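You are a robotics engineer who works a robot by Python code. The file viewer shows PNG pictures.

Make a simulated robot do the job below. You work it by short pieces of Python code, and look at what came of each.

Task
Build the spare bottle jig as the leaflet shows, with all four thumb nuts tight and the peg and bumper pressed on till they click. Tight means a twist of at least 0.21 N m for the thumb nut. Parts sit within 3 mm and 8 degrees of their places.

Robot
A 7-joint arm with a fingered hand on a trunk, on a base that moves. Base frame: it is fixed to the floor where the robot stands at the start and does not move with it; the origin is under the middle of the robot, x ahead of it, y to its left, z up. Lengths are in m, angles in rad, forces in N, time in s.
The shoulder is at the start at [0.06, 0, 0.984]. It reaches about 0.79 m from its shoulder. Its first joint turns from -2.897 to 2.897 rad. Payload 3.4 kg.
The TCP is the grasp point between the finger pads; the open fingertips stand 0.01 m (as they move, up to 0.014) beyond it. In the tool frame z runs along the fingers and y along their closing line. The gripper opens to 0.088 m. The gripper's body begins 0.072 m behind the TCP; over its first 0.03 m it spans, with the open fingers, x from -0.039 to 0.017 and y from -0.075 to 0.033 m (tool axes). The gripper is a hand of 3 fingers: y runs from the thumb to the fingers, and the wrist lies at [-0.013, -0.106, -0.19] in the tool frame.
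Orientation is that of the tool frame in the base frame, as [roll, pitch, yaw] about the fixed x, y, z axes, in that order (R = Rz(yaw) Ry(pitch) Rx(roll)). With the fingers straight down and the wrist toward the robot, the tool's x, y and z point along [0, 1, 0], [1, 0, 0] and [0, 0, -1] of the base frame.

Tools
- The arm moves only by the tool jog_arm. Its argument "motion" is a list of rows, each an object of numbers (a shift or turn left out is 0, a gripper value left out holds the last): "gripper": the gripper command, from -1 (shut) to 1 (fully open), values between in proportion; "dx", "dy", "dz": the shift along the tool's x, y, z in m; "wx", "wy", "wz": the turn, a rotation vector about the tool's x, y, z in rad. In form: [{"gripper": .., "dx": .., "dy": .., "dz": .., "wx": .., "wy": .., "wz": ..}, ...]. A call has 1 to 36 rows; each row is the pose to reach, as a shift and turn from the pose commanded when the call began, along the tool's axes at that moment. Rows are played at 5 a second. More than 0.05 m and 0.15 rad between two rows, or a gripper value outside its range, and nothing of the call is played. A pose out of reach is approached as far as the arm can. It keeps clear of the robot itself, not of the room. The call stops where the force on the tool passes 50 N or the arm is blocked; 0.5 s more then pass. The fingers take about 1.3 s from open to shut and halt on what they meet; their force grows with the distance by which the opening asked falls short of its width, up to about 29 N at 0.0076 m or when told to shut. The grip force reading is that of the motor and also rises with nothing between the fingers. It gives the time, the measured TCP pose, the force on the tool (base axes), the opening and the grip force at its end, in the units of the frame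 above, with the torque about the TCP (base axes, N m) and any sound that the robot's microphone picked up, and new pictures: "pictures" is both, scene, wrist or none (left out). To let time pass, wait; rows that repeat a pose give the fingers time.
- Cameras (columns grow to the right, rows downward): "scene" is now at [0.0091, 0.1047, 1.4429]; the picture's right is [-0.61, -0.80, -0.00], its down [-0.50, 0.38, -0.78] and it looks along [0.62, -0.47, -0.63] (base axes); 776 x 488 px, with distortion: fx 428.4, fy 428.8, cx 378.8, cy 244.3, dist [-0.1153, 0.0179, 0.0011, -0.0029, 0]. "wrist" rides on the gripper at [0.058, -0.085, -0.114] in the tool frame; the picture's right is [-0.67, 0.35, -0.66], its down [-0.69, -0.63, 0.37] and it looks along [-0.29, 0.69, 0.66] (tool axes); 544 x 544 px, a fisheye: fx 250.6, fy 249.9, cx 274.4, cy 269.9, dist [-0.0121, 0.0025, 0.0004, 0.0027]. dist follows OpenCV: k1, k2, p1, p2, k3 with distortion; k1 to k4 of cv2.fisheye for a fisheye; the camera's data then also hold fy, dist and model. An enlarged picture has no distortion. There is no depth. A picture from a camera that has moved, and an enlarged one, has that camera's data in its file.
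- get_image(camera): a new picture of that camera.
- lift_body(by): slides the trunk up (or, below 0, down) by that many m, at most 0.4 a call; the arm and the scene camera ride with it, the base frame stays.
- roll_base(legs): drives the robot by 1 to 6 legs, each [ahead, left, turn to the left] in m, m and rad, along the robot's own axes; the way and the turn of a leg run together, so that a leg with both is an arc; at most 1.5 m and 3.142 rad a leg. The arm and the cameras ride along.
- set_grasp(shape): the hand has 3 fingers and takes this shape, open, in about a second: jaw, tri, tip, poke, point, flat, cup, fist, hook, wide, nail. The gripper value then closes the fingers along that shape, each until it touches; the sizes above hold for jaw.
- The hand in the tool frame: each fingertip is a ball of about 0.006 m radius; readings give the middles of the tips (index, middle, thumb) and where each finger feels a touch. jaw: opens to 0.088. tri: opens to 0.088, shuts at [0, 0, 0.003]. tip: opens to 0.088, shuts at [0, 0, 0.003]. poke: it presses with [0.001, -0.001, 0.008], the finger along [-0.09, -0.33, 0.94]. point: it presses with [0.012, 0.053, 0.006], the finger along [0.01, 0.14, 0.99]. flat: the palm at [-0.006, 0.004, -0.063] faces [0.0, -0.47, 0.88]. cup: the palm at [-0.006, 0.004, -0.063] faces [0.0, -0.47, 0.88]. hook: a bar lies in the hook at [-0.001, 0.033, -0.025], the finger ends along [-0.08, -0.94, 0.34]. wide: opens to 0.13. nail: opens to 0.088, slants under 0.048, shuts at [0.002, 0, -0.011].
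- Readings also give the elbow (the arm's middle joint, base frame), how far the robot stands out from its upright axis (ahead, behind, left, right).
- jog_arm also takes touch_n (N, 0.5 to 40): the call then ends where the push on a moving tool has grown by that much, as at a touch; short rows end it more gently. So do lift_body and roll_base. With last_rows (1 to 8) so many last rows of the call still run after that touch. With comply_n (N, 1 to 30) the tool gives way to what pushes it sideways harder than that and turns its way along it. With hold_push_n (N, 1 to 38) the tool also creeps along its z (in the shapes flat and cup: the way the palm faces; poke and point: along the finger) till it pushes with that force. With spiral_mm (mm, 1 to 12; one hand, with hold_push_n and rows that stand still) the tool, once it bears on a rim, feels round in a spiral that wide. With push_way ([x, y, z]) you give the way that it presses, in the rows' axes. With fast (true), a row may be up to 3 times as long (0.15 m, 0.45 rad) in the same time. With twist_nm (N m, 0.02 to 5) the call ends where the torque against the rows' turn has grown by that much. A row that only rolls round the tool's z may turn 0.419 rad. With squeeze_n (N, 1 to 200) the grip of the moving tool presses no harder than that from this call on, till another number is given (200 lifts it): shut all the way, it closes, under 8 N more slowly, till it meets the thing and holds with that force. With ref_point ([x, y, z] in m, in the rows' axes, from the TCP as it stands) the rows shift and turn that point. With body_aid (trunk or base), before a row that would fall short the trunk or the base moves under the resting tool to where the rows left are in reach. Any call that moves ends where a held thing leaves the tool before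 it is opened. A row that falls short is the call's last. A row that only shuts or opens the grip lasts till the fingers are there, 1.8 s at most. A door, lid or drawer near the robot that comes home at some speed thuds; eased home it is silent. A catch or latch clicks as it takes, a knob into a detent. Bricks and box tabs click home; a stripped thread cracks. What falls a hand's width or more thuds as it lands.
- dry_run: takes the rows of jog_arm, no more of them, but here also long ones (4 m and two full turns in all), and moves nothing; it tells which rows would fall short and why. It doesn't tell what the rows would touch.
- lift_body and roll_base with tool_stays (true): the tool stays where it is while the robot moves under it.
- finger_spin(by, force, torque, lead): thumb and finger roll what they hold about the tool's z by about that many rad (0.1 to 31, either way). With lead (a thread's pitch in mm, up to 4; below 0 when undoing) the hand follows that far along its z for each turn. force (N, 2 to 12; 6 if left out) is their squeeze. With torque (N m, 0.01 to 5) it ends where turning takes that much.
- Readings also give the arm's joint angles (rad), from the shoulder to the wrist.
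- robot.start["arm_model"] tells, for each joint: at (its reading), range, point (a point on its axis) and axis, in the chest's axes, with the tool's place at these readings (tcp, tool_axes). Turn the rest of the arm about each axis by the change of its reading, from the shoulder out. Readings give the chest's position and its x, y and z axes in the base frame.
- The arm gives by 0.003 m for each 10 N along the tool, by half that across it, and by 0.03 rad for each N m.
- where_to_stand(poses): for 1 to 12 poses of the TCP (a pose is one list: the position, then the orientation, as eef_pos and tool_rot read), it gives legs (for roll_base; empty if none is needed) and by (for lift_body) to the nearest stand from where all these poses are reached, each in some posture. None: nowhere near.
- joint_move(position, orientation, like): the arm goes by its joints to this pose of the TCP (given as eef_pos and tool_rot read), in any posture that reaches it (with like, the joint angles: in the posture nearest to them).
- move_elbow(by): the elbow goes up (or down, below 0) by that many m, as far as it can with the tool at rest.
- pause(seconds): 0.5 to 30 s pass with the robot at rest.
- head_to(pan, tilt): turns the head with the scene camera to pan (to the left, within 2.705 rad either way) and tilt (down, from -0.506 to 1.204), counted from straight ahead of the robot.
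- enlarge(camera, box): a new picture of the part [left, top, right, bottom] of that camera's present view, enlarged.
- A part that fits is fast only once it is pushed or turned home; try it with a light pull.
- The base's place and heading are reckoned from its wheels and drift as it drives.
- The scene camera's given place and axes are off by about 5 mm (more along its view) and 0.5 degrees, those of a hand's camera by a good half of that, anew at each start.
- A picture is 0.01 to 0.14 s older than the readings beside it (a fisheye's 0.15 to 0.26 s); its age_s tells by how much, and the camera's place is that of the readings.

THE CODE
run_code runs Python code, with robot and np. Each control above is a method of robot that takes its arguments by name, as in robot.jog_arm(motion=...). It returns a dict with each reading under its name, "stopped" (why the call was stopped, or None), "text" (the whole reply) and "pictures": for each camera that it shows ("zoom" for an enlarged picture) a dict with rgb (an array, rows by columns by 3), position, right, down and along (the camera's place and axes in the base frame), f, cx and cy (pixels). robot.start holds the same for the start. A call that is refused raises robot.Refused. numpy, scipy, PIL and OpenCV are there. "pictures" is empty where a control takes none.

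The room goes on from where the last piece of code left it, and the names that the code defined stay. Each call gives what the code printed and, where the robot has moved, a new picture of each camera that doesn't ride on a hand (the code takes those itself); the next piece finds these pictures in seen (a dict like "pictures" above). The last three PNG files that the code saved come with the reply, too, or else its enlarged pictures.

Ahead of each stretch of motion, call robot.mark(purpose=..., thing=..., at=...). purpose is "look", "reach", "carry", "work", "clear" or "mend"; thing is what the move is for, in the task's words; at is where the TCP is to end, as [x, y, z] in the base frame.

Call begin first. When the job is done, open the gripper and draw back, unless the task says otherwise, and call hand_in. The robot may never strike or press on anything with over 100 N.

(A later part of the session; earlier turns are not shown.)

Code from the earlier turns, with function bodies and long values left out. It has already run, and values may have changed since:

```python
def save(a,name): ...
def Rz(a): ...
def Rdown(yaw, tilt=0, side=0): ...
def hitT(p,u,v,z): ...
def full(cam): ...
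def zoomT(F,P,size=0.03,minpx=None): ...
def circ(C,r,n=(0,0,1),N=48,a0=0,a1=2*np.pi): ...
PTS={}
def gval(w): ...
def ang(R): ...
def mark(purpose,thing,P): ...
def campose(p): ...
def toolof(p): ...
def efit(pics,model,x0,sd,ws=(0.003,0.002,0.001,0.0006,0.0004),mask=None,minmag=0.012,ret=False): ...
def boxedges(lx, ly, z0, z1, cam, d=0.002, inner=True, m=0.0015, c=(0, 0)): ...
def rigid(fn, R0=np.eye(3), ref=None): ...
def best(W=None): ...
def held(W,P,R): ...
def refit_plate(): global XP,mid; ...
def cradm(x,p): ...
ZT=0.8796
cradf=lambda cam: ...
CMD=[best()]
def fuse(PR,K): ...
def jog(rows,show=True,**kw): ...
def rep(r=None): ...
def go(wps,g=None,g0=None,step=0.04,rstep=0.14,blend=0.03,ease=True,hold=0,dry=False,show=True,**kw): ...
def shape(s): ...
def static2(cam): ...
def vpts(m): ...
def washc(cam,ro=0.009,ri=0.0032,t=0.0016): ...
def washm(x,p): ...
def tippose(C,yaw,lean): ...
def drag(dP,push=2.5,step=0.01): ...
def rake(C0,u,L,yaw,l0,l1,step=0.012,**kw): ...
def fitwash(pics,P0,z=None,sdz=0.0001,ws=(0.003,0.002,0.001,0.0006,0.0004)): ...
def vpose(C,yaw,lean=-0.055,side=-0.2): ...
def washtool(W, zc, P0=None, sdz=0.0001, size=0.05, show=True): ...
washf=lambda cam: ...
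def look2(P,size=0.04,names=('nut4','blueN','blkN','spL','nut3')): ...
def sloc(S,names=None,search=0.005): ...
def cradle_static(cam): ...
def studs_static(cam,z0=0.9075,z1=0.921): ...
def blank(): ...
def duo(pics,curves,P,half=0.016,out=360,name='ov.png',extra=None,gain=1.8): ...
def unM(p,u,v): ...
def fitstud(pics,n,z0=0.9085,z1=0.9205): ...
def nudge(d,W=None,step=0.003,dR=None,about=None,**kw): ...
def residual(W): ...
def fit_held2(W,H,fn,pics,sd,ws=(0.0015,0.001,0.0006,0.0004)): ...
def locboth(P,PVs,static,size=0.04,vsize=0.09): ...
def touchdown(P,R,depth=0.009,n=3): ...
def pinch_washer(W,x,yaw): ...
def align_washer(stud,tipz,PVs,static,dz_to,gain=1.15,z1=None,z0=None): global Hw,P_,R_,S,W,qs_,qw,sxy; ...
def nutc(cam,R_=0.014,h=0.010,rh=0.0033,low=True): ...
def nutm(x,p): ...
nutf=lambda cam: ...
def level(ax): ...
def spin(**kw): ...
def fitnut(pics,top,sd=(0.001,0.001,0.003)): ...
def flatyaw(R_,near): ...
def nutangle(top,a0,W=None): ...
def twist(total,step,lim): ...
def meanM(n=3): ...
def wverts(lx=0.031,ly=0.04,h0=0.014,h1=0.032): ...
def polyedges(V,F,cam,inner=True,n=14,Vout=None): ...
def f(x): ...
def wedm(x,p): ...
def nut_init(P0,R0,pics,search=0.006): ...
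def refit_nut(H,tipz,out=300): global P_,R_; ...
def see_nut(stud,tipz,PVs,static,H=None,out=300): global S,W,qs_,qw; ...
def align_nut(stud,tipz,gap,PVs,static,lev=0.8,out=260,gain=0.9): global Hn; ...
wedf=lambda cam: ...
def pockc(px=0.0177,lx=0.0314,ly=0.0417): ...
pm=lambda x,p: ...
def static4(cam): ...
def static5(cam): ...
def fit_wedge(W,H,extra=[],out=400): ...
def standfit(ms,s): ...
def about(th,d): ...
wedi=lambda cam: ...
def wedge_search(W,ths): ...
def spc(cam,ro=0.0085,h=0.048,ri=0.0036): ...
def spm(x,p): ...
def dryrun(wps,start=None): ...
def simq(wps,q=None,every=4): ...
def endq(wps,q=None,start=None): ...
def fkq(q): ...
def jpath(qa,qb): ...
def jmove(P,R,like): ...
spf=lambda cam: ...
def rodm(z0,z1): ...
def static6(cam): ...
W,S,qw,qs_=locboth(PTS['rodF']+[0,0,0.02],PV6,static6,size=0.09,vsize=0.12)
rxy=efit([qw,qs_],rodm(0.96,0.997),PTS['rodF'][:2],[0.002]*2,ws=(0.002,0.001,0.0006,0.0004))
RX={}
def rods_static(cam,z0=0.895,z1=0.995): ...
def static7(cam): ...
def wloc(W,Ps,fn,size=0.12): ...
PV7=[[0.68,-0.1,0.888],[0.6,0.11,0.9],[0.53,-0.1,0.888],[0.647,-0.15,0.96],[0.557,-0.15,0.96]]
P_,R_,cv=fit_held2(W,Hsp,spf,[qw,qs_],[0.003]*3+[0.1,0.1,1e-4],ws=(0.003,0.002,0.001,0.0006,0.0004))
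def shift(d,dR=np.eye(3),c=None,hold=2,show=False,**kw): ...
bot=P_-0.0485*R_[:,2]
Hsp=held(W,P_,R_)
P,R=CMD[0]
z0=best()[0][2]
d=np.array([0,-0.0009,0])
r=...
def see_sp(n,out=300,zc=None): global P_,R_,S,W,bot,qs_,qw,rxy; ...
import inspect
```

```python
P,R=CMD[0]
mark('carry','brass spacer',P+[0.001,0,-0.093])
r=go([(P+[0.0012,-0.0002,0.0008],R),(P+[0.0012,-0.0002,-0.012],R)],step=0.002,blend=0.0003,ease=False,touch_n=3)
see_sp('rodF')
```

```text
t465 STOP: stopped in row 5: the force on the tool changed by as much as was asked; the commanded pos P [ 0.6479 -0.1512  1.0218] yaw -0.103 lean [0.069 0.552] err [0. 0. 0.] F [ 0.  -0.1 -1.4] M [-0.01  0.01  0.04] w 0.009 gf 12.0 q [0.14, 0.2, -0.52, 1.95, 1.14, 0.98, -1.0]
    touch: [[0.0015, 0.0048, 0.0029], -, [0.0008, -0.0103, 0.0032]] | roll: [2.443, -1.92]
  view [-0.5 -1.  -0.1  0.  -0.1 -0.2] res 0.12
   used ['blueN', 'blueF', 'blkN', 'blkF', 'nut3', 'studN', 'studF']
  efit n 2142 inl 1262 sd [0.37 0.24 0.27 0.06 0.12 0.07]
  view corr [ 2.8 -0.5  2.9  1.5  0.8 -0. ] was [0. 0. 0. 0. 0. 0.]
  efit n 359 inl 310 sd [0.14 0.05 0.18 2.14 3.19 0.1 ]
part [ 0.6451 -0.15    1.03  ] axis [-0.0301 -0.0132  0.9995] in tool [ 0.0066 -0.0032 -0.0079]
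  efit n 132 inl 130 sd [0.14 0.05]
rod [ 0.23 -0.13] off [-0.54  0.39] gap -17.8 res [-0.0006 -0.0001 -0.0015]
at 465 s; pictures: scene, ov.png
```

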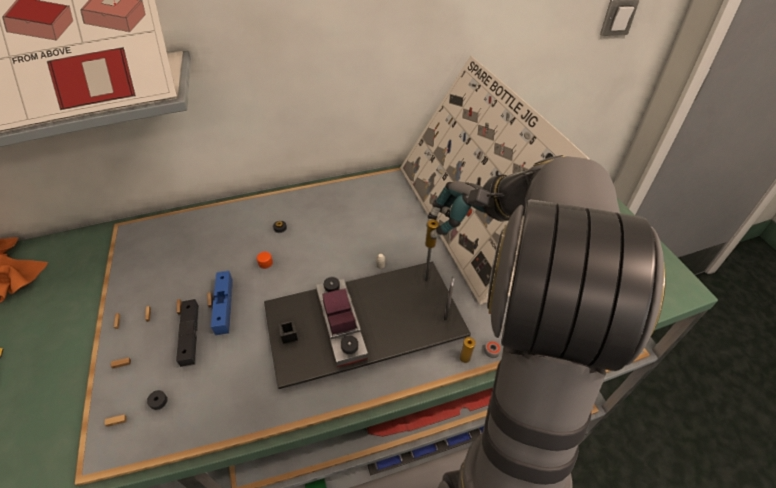

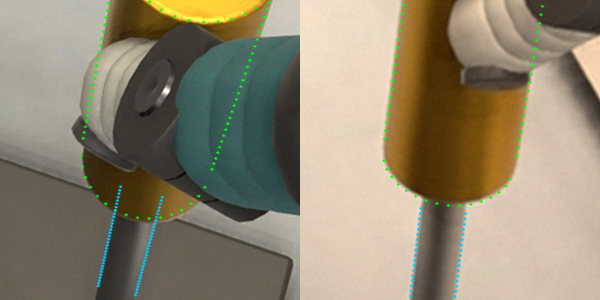

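```python
P,R=CMD[0]
r=go([(P+[0.0016,0.0,-0.0005],R),(P+[0.0016,0,-0.03],R)],step=0.004,blend=0.0008,ease=False,touch_n=5)
see_sp('rodF')
```

```text
t467 P [ 0.6489 -0.1498  0.9905] yaw -0.103 lean [0.069 0.552] err [-1.2  1.5 -0.5] F [-0.6 -0.4 -1. ] M [ 0.   -0.01  0.  ] w 0.0082 gf 12.3 q [0.16, 0.26, -0.5, 1.99, 1.23, 0.96, -1.1]
    touch: [[0.0003, 0.0059, 0.0041], -, [0.0015, -0.0109, 0.0027]] | roll: [2.618, -2.094]
  view [-0.6 -0.9  0.1  0.  -0.1 -0.3] res 0.11
   used ['blueN', 'blueF', 'blkN', 'blkF', 'nut3', 'studN', 'studF']
  efit n 2093 inl 1178 sd [0.36 0.24 0.27 0.05 0.1  0.07]
  view corr [ 0.5 -0.9  0.9  0.9  1.3  0.2] was [0. 0. 0. 0. 0. 0.]
  efit n 346 inl 328 sd [0.12 0.05 0.15 1.9  2.49 0.1 ]
part [ 0.6476 -0.1494  1.0006] axis [ 0.0184 -0.0012  0.9998] in tool [ 0.0061 -0.0019 -0.0072]
  efit n 132 inl 125 sd [0.14 0.05]
rod [-0.24 -0.05] off [0.03 0.35] gap -47.2 res [-0.0007  0.0002  0.0001]
at 467 s; pictures: scene, ov.png
```

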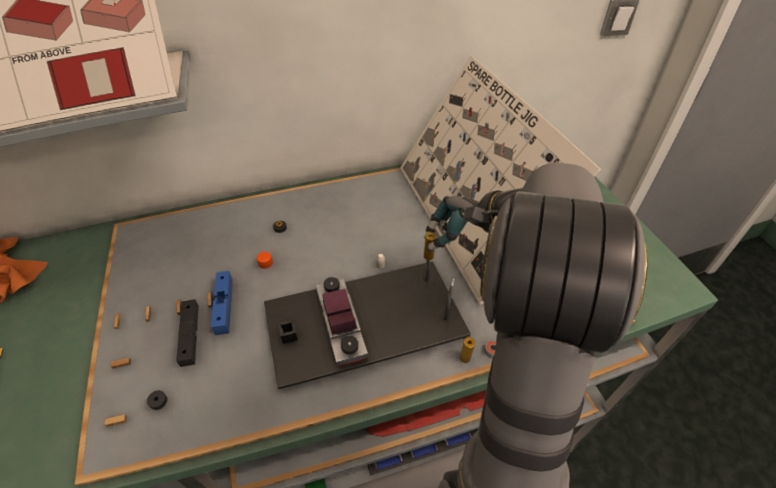

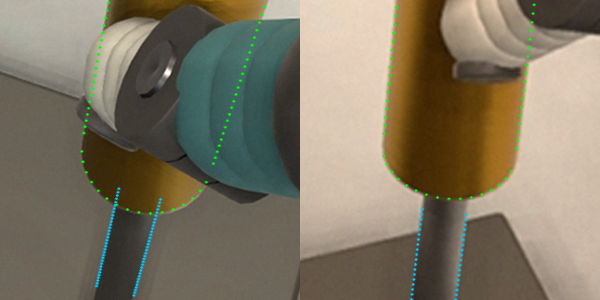

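```python
P,R=CMD[0]
r=go([(P+[-0.0004,0,-0.02],R),(P+[-0.0004,0,-0.066],R)],step=0.005,blend=0.002,ease=False,touch_n=5)
W=full('wrist');S=full('scene');sloc(S);wloc(W,PV7,static7)
Pt,Rt=toolof(W);zb=(Pt+Rt@Hsp[0])[2]-0.0485;print(zb)
qw=zoomT(W,np.r_[RX['rodF'],zb+0.02],0.08);qs_=zoomT(S,np.r_[RX['rodF'],zb+0.02],0.08)
P_,R_,cv=fit_held2(W,Hsp,spf,[qw,qs_],[0.002]*3+[0.05,0.05,1e-4],ws=(0.003,0.002,0.001,0.0006,0.0004))
duo([qw,qs_],cv,np.r_[RX['rodF'],zb+0.02],0.04,out=400,gain=2)
```

```text
t470 P [ 0.6492 -0.1508  0.9267] yaw -0.101 lean [0.07  0.555] err [0.1 0.3 1.9] F [-1.2 -0.1  3.8] M [ 0.01 -0.04 -0.01] w 0.0083 gf 12.5 q [0.22, 0.42, -0.44, 2.03, 1.42, 0.93, -1.34]
    touch: [[0.0012, 0.0057, 0.0037], -, [0.0015, -0.0117, 0.0027]] | roll: [2.793, -2.269]
  view [-0.5 -0.7  0.2 -0.1 -0.1 -0. ] res 0.12
   used ['blueN', 'blueF', 'blkN', 'blkF', 'nut3', 'studN', 'studF']
  efit n 1415 inl 832 sd [0.26 0.25 0.28 0.04 0.07 0.06]
  view corr [ 1.7 -4.  -1.1  0.3  0.5 -0.2] was [0. 0. 0. 0. 0. 0.]
0.8887584741097554
  efit n 245 inl 220 sd [0.15 0.06 0.19 2.47 3.58 0.1 ]
part [ 0.6473 -0.1494  0.9378] axis [ 0.009  -0.0082  0.9999] in tool [ 0.0066 -0.0026 -0.0077]
at 470 s; pictures: scene, ov.png
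```

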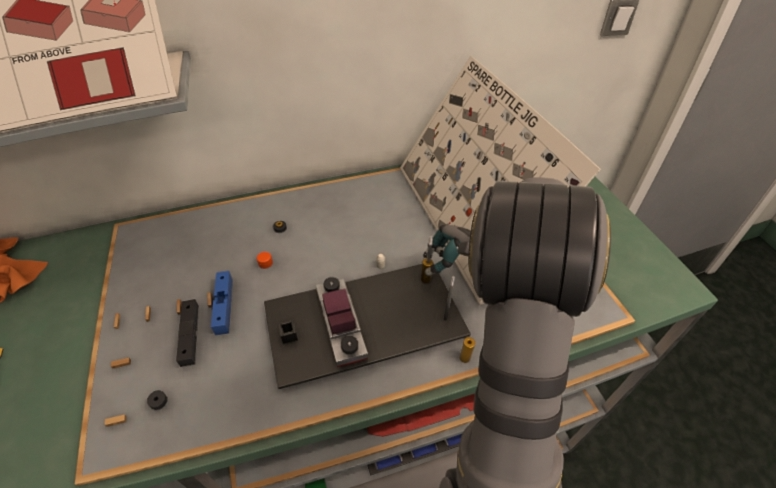

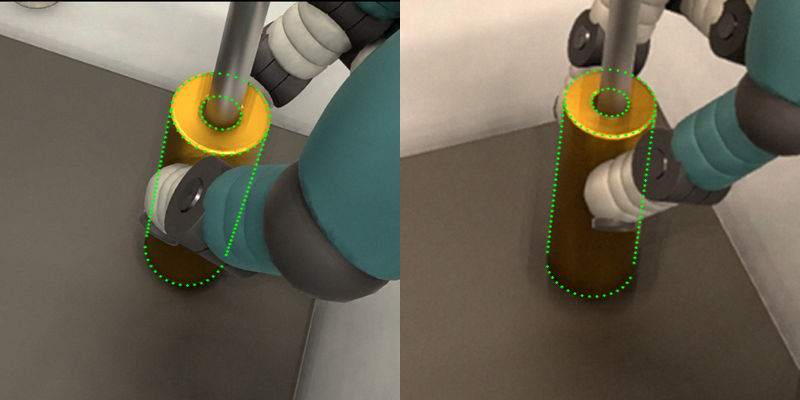

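```python
q=zoomT(S,PTS['spR']-[0,0,0.02],0.08)
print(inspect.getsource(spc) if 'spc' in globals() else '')
mdl=rigid(spf)
x=efit([q],mdl,np.r_[PTS['spR'],0,0,0],[0.002,0.002,0.0002,1e-4,1e-4,1e-4],ws=(0.003,0.002,0.001,0.0006))
print(x);spR=x[:3].copy()
P,R=CMD[0]
Rg=Rdown(0.45,0,0.6);Pg=spR-Rg@[0.0066,-0.0015,-0.0075]
print(Pg)
wps=[(np.r_[P[:2],1.035],R),(np.r_[Pg[:2],1.035],Rg),(Pg+[0,0,0.03],Rg)]
qq=simq(wps);dryrun(wps)
duo([q],lambda p:mdl(x,p),PTS['spR']-[0,0,0.02],0.04,out=300)
```

```text
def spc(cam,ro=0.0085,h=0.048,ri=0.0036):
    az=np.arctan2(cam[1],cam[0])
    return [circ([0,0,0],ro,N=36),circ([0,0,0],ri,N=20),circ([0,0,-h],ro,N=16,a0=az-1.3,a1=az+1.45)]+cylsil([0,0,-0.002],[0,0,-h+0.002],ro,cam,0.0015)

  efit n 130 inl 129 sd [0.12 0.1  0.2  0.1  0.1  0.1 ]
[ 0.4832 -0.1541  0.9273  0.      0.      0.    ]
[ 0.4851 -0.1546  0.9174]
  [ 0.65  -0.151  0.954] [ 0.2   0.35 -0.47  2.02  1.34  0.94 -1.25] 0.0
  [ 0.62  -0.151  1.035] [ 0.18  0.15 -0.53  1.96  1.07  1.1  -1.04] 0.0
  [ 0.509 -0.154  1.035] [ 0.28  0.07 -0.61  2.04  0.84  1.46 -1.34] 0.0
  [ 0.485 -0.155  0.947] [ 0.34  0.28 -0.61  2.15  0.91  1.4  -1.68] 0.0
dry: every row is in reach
at 470 s; pictures: scene, ov.png
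```

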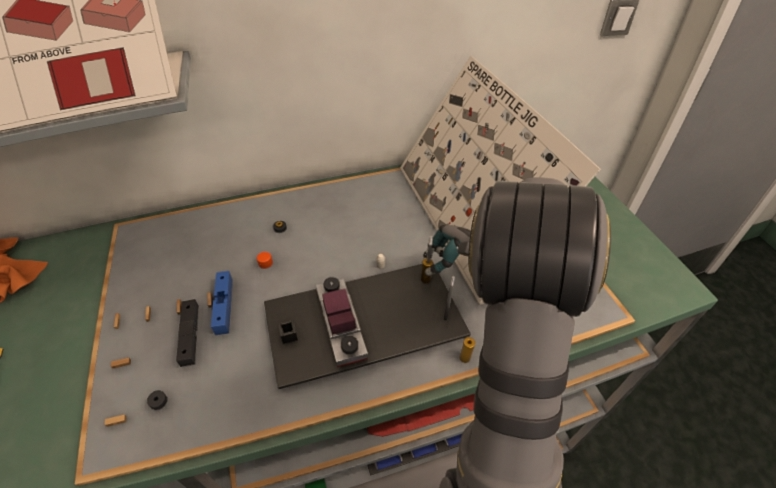

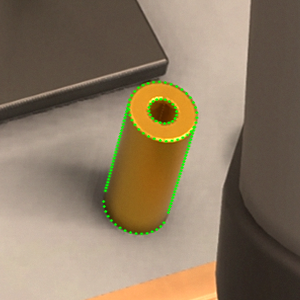

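```python
mark('clear','brass spacer',np.r_[P[:2],1.035])
r=jog([dict(gripper=gval(0.034))])
mark('reach','second brass spacer',Pg)
r=go([(np.r_[P[:2],1.035],R),(np.r_[Pg[:2],1.035],Rg),(Pg+[0,0,0.028],Rg)],blend=0.02,hold=3)
W,S,qw,qs_=look2(spR-[0,0,0.02],0.08);sloc(S);wloc(W,PV7,static7)
x=efit([qw],mdl,np.r_[spR,0,0,0],[0.002,0.002,0.0002,1e-4,1e-4,1e-4],ws=(0.003,0.002,0.001,0.0006));print(x,residual(W))
duo([qw,qs_],lambda p:mdl(x,p),spR-[0,0,0.02],0.04,out=300)
save(W['rgb'],'w.png')
```

```text
t473 P [ 0.6496 -0.1508  0.9268] yaw -0.102 lean [0.067 0.552] err [ 0.4 -0.1  1.5] F [-0.5  0.6 -0.9] M [-0.01 -0.01  0.04] w 0.0327 gf 0.0 q [0.22, 0.41, -0.45, 2.03, 1.41, 0.93, -1.34]
    mean force: [-0.69, 0.17, 0.45] | roll: [2.793, -2.269]
t476 P [ 0.4832 -0.1556  0.9446] yaw 0.445 lean [-0.243  0.508] err [-1.5 -0.6 -0.6] F [0.7 0.1 1.4] M [-0.01  0.04  0.02] w 0.0322 gf 0.0 q [0.37, 0.28, -0.58, 2.16, 0.9, 1.38, -1.68]
    mean force: [-0.23, -0.23, -0.47] | roll: [3.84, -2.269]
  view [-0.6 -0.9 -0.1  0.  -0.1 -0.2] res 0.13
   used ['blueN', 'blueF', 'blkN', 'blkF', 'nut3', 'studN', 'studF']
  efit n 841 inl 681 sd [0.54 0.35 0.37 0.1  0.19 0.14]
  view corr [ 0.  -2.   0.2  0.   0.2 -0.4] was [0. 0. 0. 0. 0. 0.]
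  efit n 122 inl 100 sd [0.12 0.1  0.19 0.1  0.1  0.1 ]
[ 0.4835 -0.154   0.9274 -0.      0.     -0.    ] [-0.0019 -0.0002 -0.0004]
at 476 s; pictures: scene, ov.png, w.png
```

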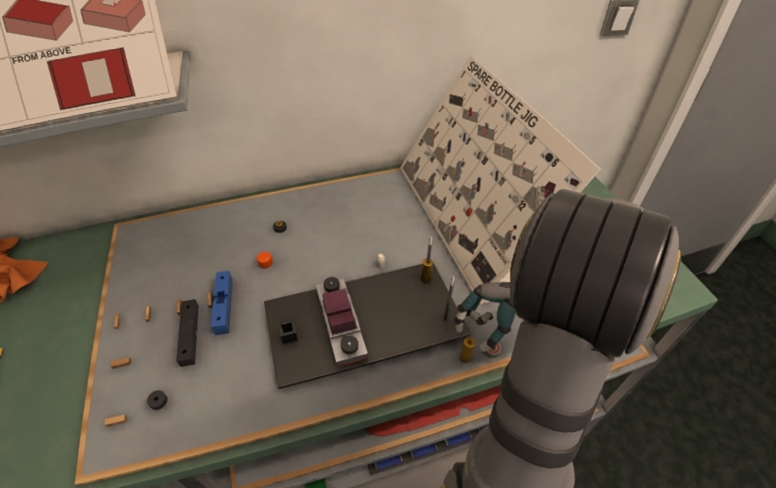

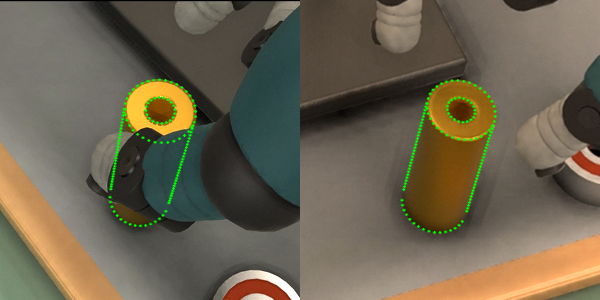

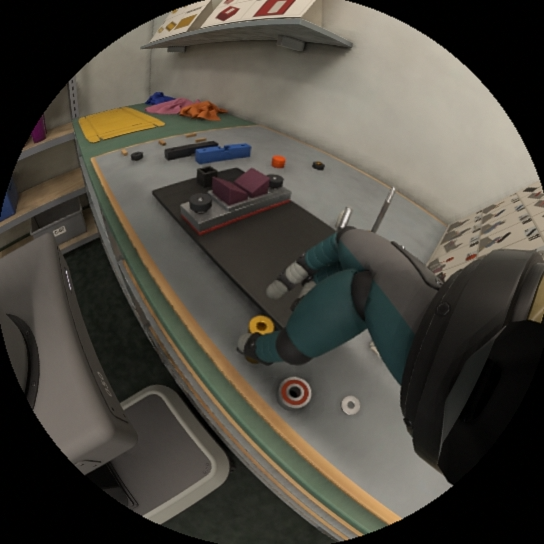

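```python
spR=x[:3].copy();Pt,Rt=toolof(W);res=residual(W)
Pg=spR-Rg@[0.0055,-0.0015,-0.0080]
d=Pg-Pt+0.5*res*[1,1,0]
P,R=CMD[0]
r=go([(P+d*[1,1,0.4],R),(P+d,R)],step=0.01,blend=0.004,hold=1,touch_n=6)
if not r['stopped']:
    r=jog([dict(gripper=-1.0),dict(),dict()],squeeze_n=12)
W,S,qw,qs_=look2(spR-[0,0,0.02],0.08);sloc(S);wloc(W,PV7,static7)
Hsp=held(W,spR,np.eye(3));print(Hsp[0])
P_,R_,cv=fit_held2(W,Hsp,spf,[qw,qs_],[0.002]*3+[0.05,0.05,1e-4],ws=(0.003,0.002,0.001,0.0006,0.0004))
duo([qw,qs_],cv,spR-[0,0,0.02],0.04,out=300)
```

```text
t477 P [ 0.4866 -0.1511  0.9165] yaw 0.445 lean [-0.243  0.508] err [ 0.9  1.9 -1. ] F [-0.2  0.6  0. ] M [-0.01  0.04 -0.02] w 0.0322 gf 0.1 q [0.38, 0.36, -0.55, 2.17, 0.96, 1.34, -1.75]
    roll: [4.189, -2.443]
t479 P [ 0.4865 -0.1511  0.9164] yaw 0.445 lean [-0.245  0.507] err [ 0.6  1.3 -0.8] F [-0.4  1.2 -1.3] M [ 0.03 -0.01 -0.02] w 0.0101 gf 12.2 q [0.38, 0.36, -0.55, 2.17, 0.96, 1.34, -1.75]
    mean force: [0.09, 0.02, 0.17] | touch: [[0.0006, 0.0068, 0.003], -, [-0.0009, -0.0091, 0.0031]] | roll: [4.189, -2.443]
  view [-0.6 -0.9 -0.   0.  -0.1 -0.2] res 0.14
   used ['blueN', 'blueF', 'blkN', 'blkF', 'nut3', 'studN', 'studF']
  efit n 1037 inl 817 sd [0.55 0.35 0.38 0.09 0.18 0.16]
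  view corr [ 2.1  0.2  0.8  0.4  0.3 -0.9] was [0. 0. 0. 0. 0. 0.]
[ 0.0054 -0.0029 -0.0087]
  efit n 251 inl 238 sd [0.08 0.06 0.12 2.67 2.94 0.1 ]
part [ 0.486  -0.1533  0.928 ] axis [ 0.0534 -0.0068  0.9985] in tool [ 0.0053 -0.0003 -0.0095]
at 479 s; pictures: scene, ov.png
```

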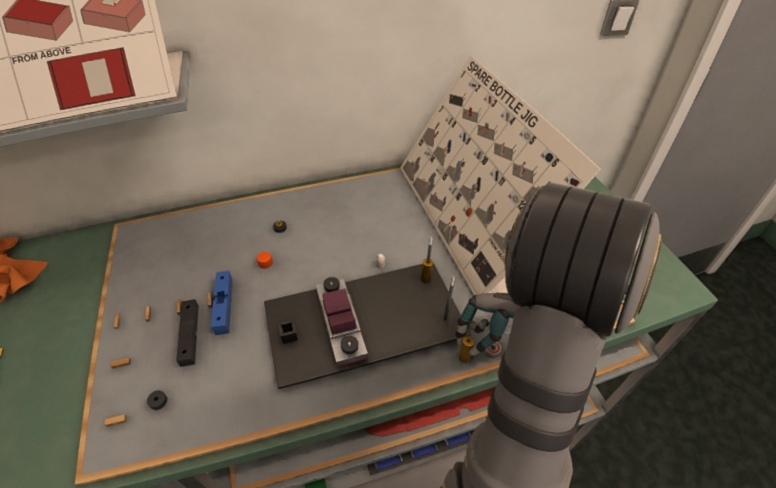

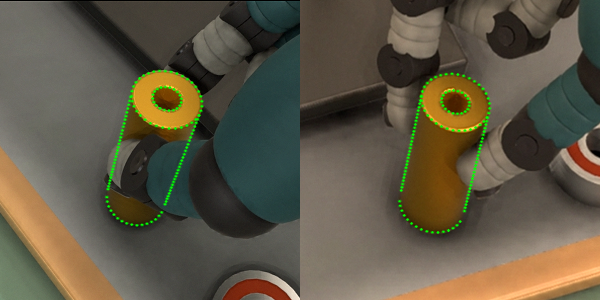

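```python
Hsp=held(W,P_,R_)
P,R=CMD[0];Rp=Rdown(0.2,0,0.6)
Pp=np.r_[RX['rodN'],0.9993+0.007+0.0485]-Rp@np.array([0.0055,-0.0015,-0.0085])
mark('carry','second brass spacer',Pp-[0,0,0.118])
r=go([(np.r_[P[:2],Pp[2]+0.005],R),(Pp,Rp)],blend=0.025,hold=3)
see_sp('rodN')
```

```text
t481 P [ 0.5588 -0.1496  1.0421] yaw 0.202 lean [-0.115  0.553] err [ 0.6 -0.5 -1.9] F [ 0.7  0.2 -0.9] M [-0.02  0.01  0.01] w 0.0101 gf 11.8 q [0.28, 0.08, -0.52, 2.0, 0.93, 1.31, -1.16]
    mean force: [0.53, 0.09, -0.92] | touch: [[0.0007, 0.0071, 0.0035], -, [0.0001, -0.0096, 0.0029]] | roll: [2.793, -1.745]
  view [-0.7 -1.   0.1  0.1 -0.1 -0.2] res 0.14
   used ['blueN', 'blueF', 'blkN', 'blkF', 'nut3', 'studN', 'studF']
  efit n 869 inl 720 sd [0.59 0.35 0.35 0.1  0.21 0.13]
  view corr [-1.5  1.7 -0.7  0.9  0.2 -0.2] was [0. 0. 0. 0. 0. 0.]
  efit n 356 inl 321 sd [0.08 0.05 0.11 2.09 2.55 0.1 ]
part [ 0.5585 -0.1512  1.0537] axis [ 0.0521 -0.03    0.9982] in tool [ 0.0045  0.0006 -0.0083]
  efit n 131 inl 125 sd [0.09 0.05]
rod [-0.    0.03] off [-0.9  -0.23] gap 5.9 res [-0.0006 -0.0013 -0.0001]
at 481 s; pictures: scene, ov.png
```

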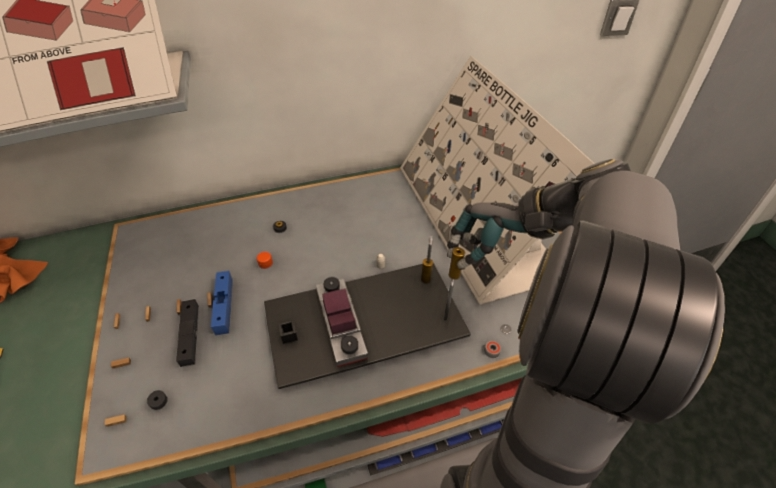

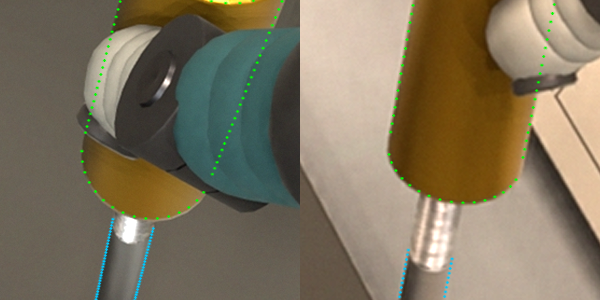

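```python
Hsp=held(W,P_,R_)
d=np.r_[(rxy-bot[:2]),-0.0035]
r=shift(d,level(R_[:,2]),bot,hold=3)
see_sp('rodN')
```

```text
view [-0.5 -0.8 -0.1  0.  -0.1 -0.2] res 0.1
   used ['blueN', 'blueF', 'blkN', 'blkF', 'nut3', 'studN', 'studF']
  efit n 861 inl 652 sd [0.59 0.37 0.36 0.11 0.21 0.13]
  view corr [-1.3  0.3 -0.9  1.5  0.4 -1. ] was [0. 0. 0. 0. 0. 0.]
  efit n 348 inl 316 sd [0.09 0.05 0.11 2.14 2.68 0.1 ]
part [ 0.556  -0.148   1.0512] axis [ 0.0158 -0.0127  0.9998] in tool [ 0.0052  0.0001 -0.0088]
  efit n 130 inl 128 sd [0.1  0.04]
rod [-0.01  0.01] off [-1.68  2.12] gap 3.4 res [-0.0007 -0.0002  0.0001]
at 483 s; pictures: scene, ov.png
```

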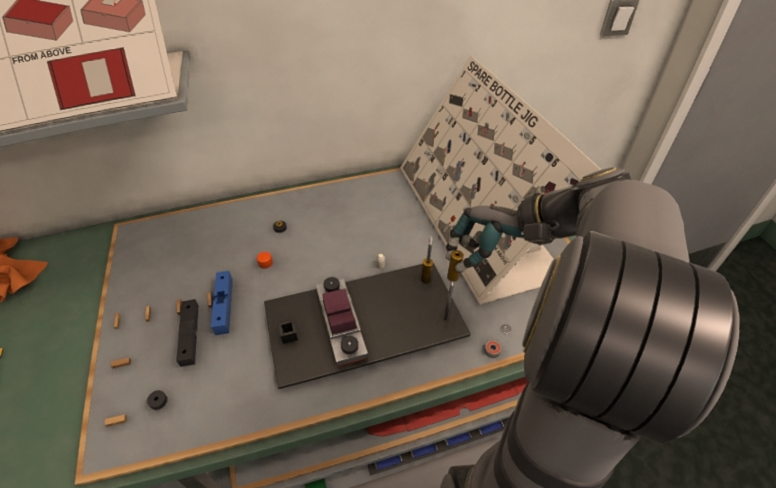

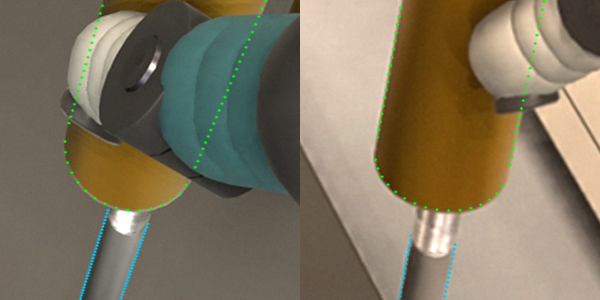

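```python
Hsp=held(W,P_,R_)
d=np.r_[(rxy-bot[:2])*1.1,-0.0018]
r=shift(d,hold=3)
see_sp('rodN')
```

```text
view [-0.6 -0.8  0.  -0.  -0.1 -0.2] res 0.14
   used ['blueN', 'blueF', 'blkN', 'blkF', 'nut3', 'studN', 'studF']
  efit n 912 inl 763 sd [0.58 0.35 0.35 0.1  0.21 0.13]
  view corr [ 0.8 -1.2 -0.9  0.8  0.1  0. ] was [0. 0. 0. 0. 0. 0.]
  efit n 349 inl 301 sd [0.09 0.05 0.11 2.16 2.68 0.1 ]
part [ 0.558  -0.1497  1.0501] axis [ 0.0169 -0.0136  0.9998] in tool [ 0.005   0.0003 -0.0085]
  efit n 130 inl 126 sd [0.09 0.04]
rod [ 0.09 -0.02] off [0.2  0.53] gap 2.3 res [-0.0008  0.0002  0.001 ]
at 484 s; pictures: scene, ov.png
```

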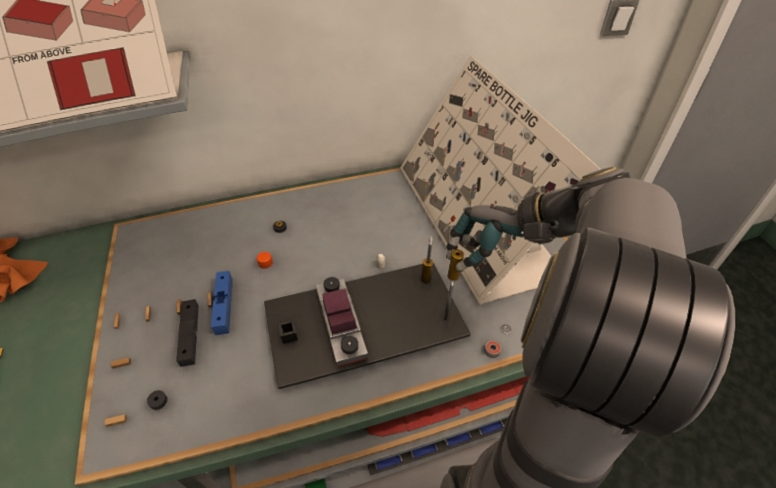

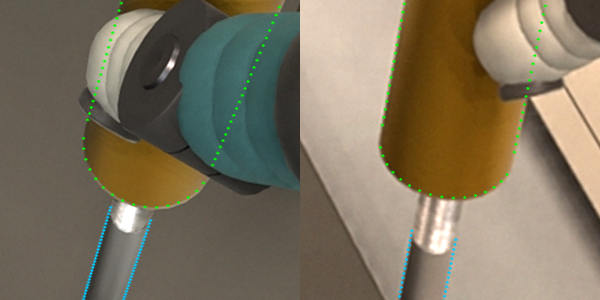

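```python
Hsp=held(W,P_,R_)
P,R=CMD[0];d=np.array([-0.0003,-0.0005,0])
r=go([(P+d+[0,0,-0.001],R),(P+d+[0,0,-0.026],R)],step=0.002,blend=0.0003,ease=False,touch_n=4)
see_sp('rodN')
```

```text
t488 P [ 0.5594 -0.1505  1.0133] yaw 0.203 lean [-0.071  0.533] err [ 0.8 -0.2 -0. ] F [-0.4  0.4  0.5] M [ 0.01 -0.02  0.01] w 0.0109 gf 12.2 q [0.29, 0.11, -0.52, 2.08, 1.0, 1.24, -1.31]
    touch: [[-0.0001, 0.0075, 0.0028], -, [0.0013, -0.0099, 0.0035]] | roll: [2.967, -1.92]
  view [-0.6 -0.8 -0.1  0.  -0.1 -0.2] res 0.12
   used ['blueN', 'blueF', 'blkN', 'blkF', 'nut3', 'studN', 'studF']
  efit n 875 inl 582 sd [0.63 0.4  0.38 0.11 0.21 0.14]
  view corr [ 3.4 -1.  -1.6  1.5  0.1 -1. ] was [0. 0. 0. 0. 0. 0.]
  efit n 353 inl 333 sd [0.09 0.05 0.11 2.01 2.7  0.1 ]
part [ 0.5575 -0.1518  1.0246] axis [ 0.0207 -0.0632  0.9978] in tool [ 0.0052 -0.0009 -0.0103]
  efit n 130 inl 125 sd [0.09 0.05]
rod [-0.21  0.06] off [-0.18  0.68] gap -23.1 res [-0.     -0.0004 -0.    ]
at 488 s; pictures: scene, ov.png
```

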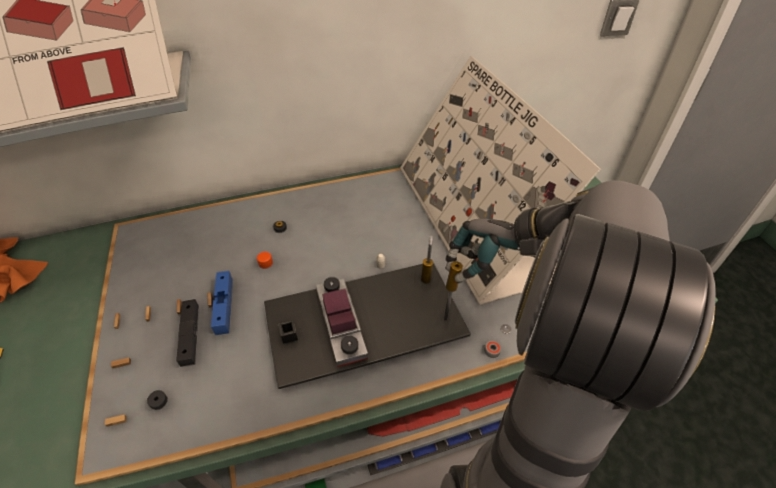

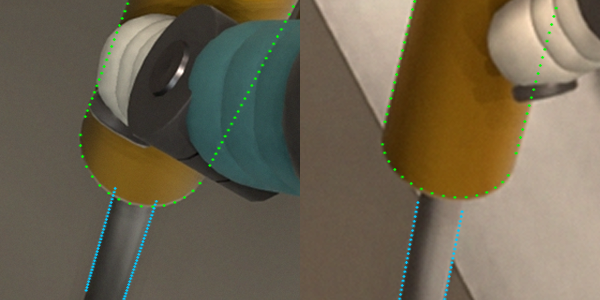

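```python
Hsp=held(W,P_,R_)
P,R=CMD[0];d=np.array([-0.0005,0.0014,0])
r=go([(P+d+[0,0,-0.006],R),(P+d+[0,0,-0.089],R)],step=0.005,blend=0.002,ease=False,touch_n=5)
W=full('wrist');S=full('scene');sloc(S);wloc(W,PV7,static7)
Pt,Rt=toolof(W);zb=(Pt+Rt@Hsp[0])[2]-0.0485;print(zb)
qw=zoomT(W,np.r_[RX['rodN'],zb+0.02],0.08);qs_=zoomT(S,np.r_[RX['rodN'],zb+0.02],0.08)
P_,R_,cv=fit_held2(W,Hsp,spf,[qw,qs_],[0.002]*3+[0.05,0.05,1e-4],ws=(0.003,0.002,0.001,0.0006,0.0004))
duo([qw,qs_],cv,np.r_[RX['rodN'],zb+0.02],0.04,out=300,gain=2)
```

```text
t492 P [ 0.5581 -0.1489  0.9245] yaw 0.207 lean [-0.072  0.533] err [ 0.5 -0.3  1. ] F [-0.5  1.7  3.2] M [ 0.06  0.01 -0.01] w 0.0113 gf 11.4 q [0.29, 0.35, -0.53, 2.15, 1.2, 1.18, -1.61]
    touch: [[-0.0001, 0.0069, 0.0034], -, [0.0007, -0.0099, 0.0025]] | roll: [3.84, -2.793]
  view [-0.6 -0.8  0.1 -0.  -0.1 -0.1] res 0.1
   used ['blueN', 'blueF', 'blkN', 'blkF', 'nut3', 'studN', 'studF']
  efit n 1030 inl 729 sd [0.67 0.36 0.39 0.07 0.18 0.13]
  view corr [ 6.8  0.3  4.   1.9  0.1 -1.3] was [0. 0. 0. 0. 0. 0.]
0.8898952344489494
  efit n 251 inl 234 sd [0.1  0.06 0.14 2.48 3.08 0.1 ]
part [ 0.5568 -0.1499  0.938 ] axis [ 0.0007 -0.003   1.    ] in tool [ 0.0059 -0.001  -0.0093]
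at 491 s; pictures: scene, ov.png
```

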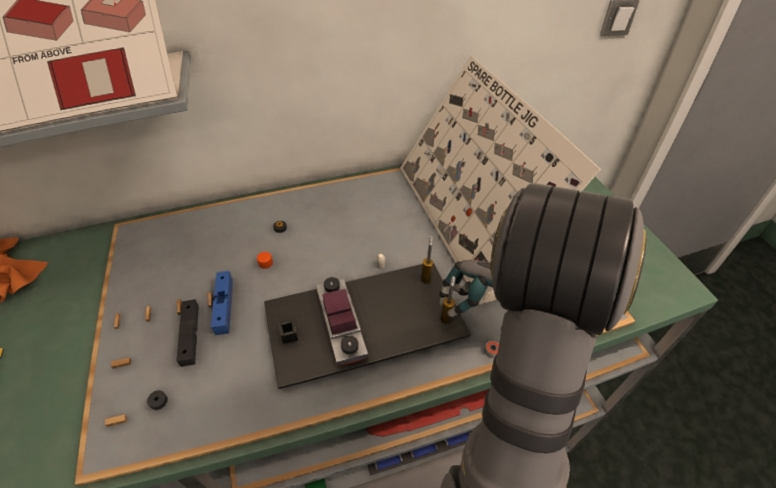

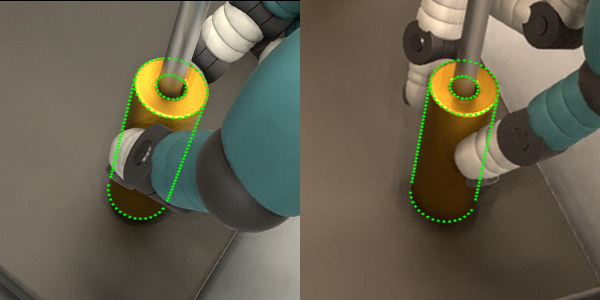

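View /workdir/runs/start0/l2.png

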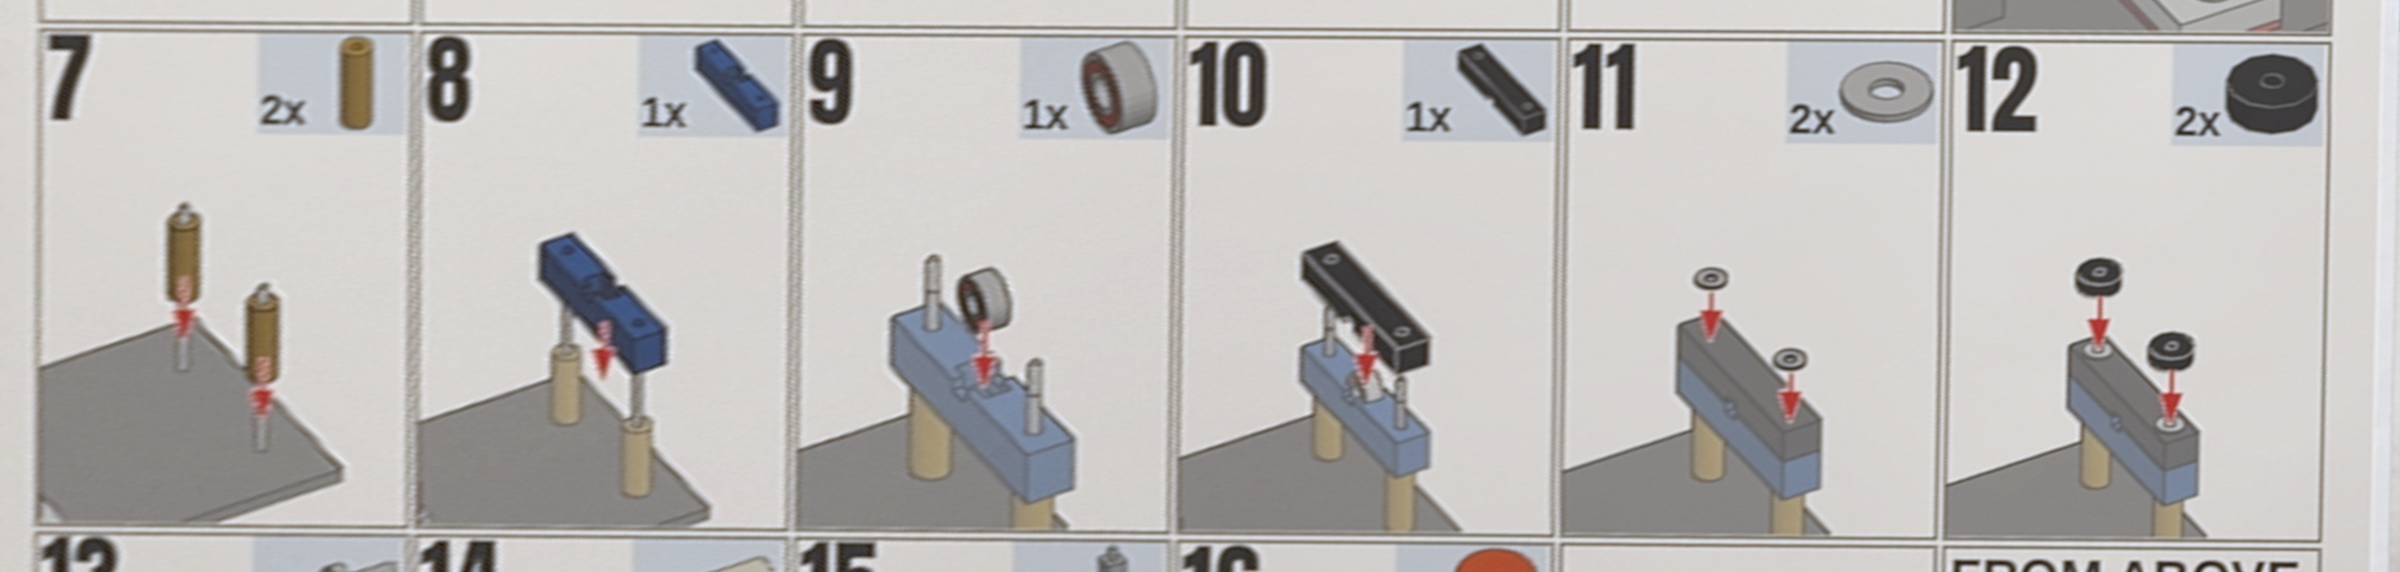

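View /workdir/runs/start0/l3.png

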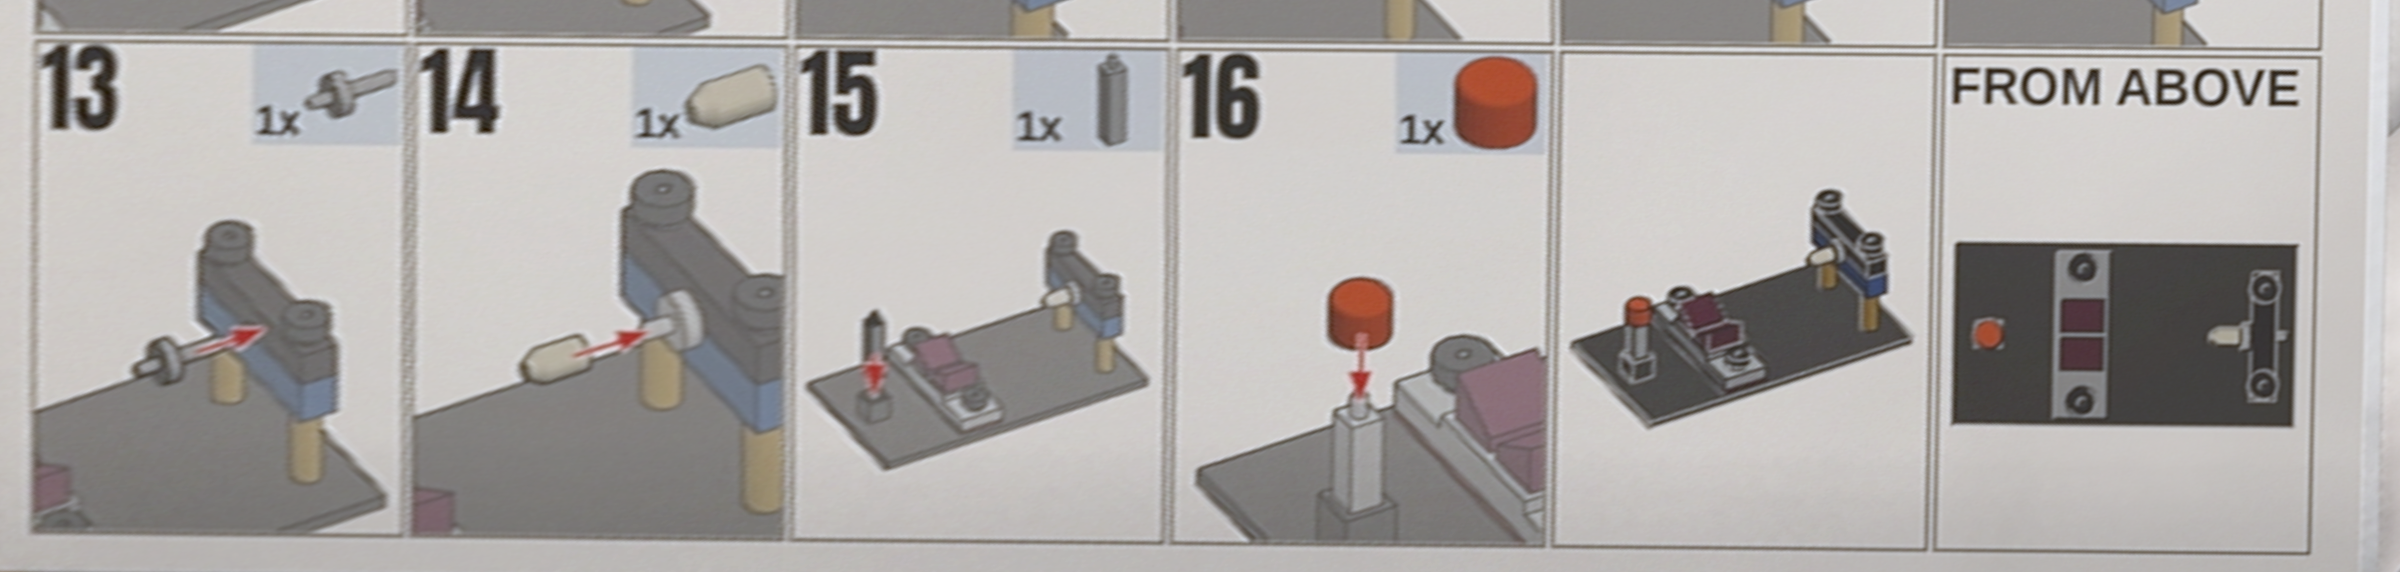

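```python
cb=(PTS['blueN']+PTS['blueF'])/2;ck=(PTS['blkN']+PTS['blkF'])/2
q1=zoomT(S,cb-[0,0,0.01],0.15);q2=zoomT(S,ck-[0,0,0.01],0.15)
print(q1['rgb'].shape)
print(PV7)
duo([q1],None,cb-[0,0,0.01],0.07,out=700,gain=1.8,name='a.png')
duo([q2],None,ck-[0,0,0.01],0.07,out=700,gain=3,name='b.png')
```

```text
(487, 776, 3)
[[0.68, -0.1, 0.888], [0.6, 0.11, 0.9], [0.53, -0.1, 0.888], [0.647, -0.15, 0.96], [0.557, -0.15, 0.96]]
at 491 s; pictures: a.png, b.png
```

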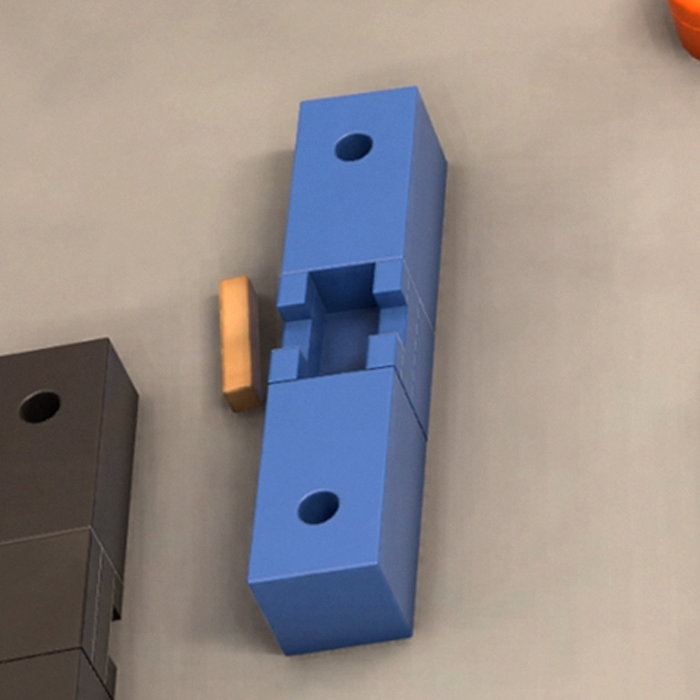

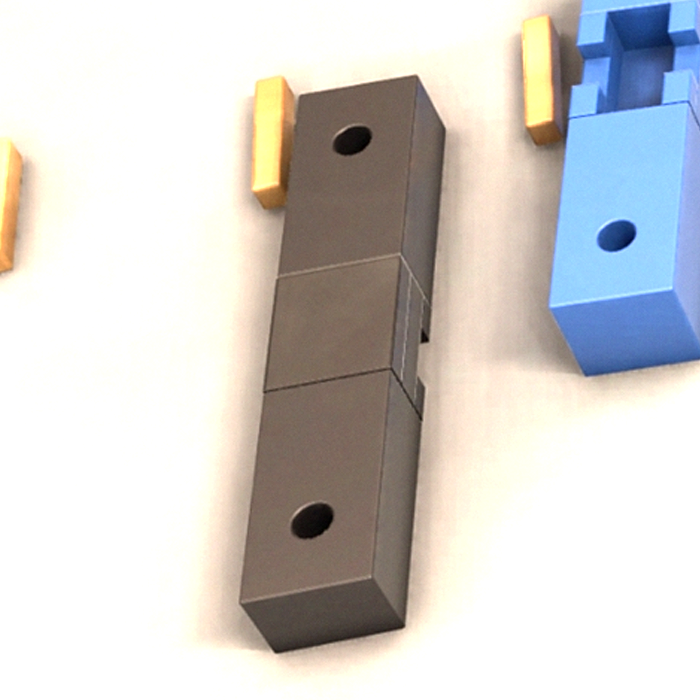

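```python
def blkc(cam,L,Wd,H,rh=0.0035):
    return boxedges(L,Wd,-H,0,cam,d=0.002)+[circ([s*0.045,0,0],rh,N=20) for s in(-1,1)]
def blkm(x,p):
    R=Rz(x[3]);P=np.array(x[:3]);return [c@R.T+P for c in blkc(R.T@(campose(p)[1]-P),0.12,0.026,0.024)] 
def mk(L0,W0,H0):
    cache={}
    def m(x,p):
        R=Rz(x[3]);P=np.array([x[0],x[1],ZT+x[2]])
        if id(p) not in cache: cache[id(p)]=boxedges(L0,W0,-H0,0,R.T@(campose(p)[1]-P),d=0.002)
        sc=np.array([x[4]/L0,x[5]/W0,x[2]/H0])
        cs=[c*sc for c in cache[id(p)]]
        if len(x)>6: cs+=[circ([s*0.045,0,0],x[6],N=20) for s in(-1,1)]
        return [c@R.T+P for c in cs]
    return m
def yawof(A,B): return np.arctan2(*(B-A)[[1,0]])
mb=mk(0.12,0.026,0.024);xb=efit([q1],mb,[cb[0],cb[1],0.0245,yawof(PTS['blueN'],PTS['blueF']),0.122,0.026,0.0035],[0.002,0.002,0.001,0.02,0.004,0.002,0.0005]);print(xb)
mkk=mk(0.12,0.026,0.018);xk=efit([q2],mkk,[ck[0],ck[1],0.0185,yawof(PTS['blkN'],PTS['blkF']),0.122,0.026,0.0035],[0.002,0.002,0.001,0.02,0.004,0.002,0.0005],minmag=0.004);print(xk)
def pix(p,u,v):
    M=p['M'];return (u-M[0,2])/M[0,0],(v-M[1,2])/M[1,1]
duo([q1],lambda p:mb(xb,p),cb-[0,0,0.01],0.07,out=700,gain=1.8,name='a.png')
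for h in (0.008,0.012,0.016):
    print(h,[hitT(q1,*pix(q1,u,v),ZT+h).round(4) for u,v in[(219,280),(246,277),(222,390),(251,386)]])
print([hitT(q1,*pix(q1,u,v),ZT).round(4) for u,v in[(236,412),(262,408)]])
print([ (Rz(-xb[3])@(hitT(q1,*pix(q1,u,v),ZT+xb[2])-[xb[0],xb[1],0]))[:2].round(4) for u,v in[(308,270),(375,262),(306,303),(374,294),(299,346),(369,337),(297,377),(367,368)]])
```

```text
efit n 277 inl 272 sd [0.15 0.04 0.18 0.76 0.21 0.07 0.08]
[ 0.703   0.2109  0.0253 -0.1189  0.1195  0.0237  0.0036]
  efit n 268 inl 261 sd [0.14 0.06 0.18 0.83 0.21 0.08 0.08]
[ 0.6589  0.2722  0.0188 -0.0724  0.1196  0.0241  0.0036]
0.008 [array([0.7354, 0.2375, 0.8876]), array([0.7345, 0.2321, 0.8876]), array([0.7065, 0.2376, 0.8876]), array([0.7058, 0.232 , 0.8876])]
0.012 [array([0.7319, 0.2364, 0.8916]), array([0.731 , 0.2311, 0.8916]), array([0.7032, 0.2365, 0.8916]), array([0.7025, 0.231 , 0.8916])]
0.016 [array([0.7283, 0.2354, 0.8956]), array([0.7275, 0.2301, 0.8956]), array([0.6998, 0.2355, 0.8956]), array([0.6991, 0.23  , 0.8956])]
[array([0.7068, 0.2371, 0.8796]), array([0.7062, 0.2321, 0.8796])]
[array([0.0138, 0.0066]), array([ 0.0134, -0.0065]), array([0.0054, 0.0063]), array([ 0.0052, -0.0068]), array([-0.0053,  0.0068]), array([-0.0055, -0.0066]), array([-0.0129,  0.0065]), array([-0.0132, -0.0068])]
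at 491 s; pictures: a.png
```

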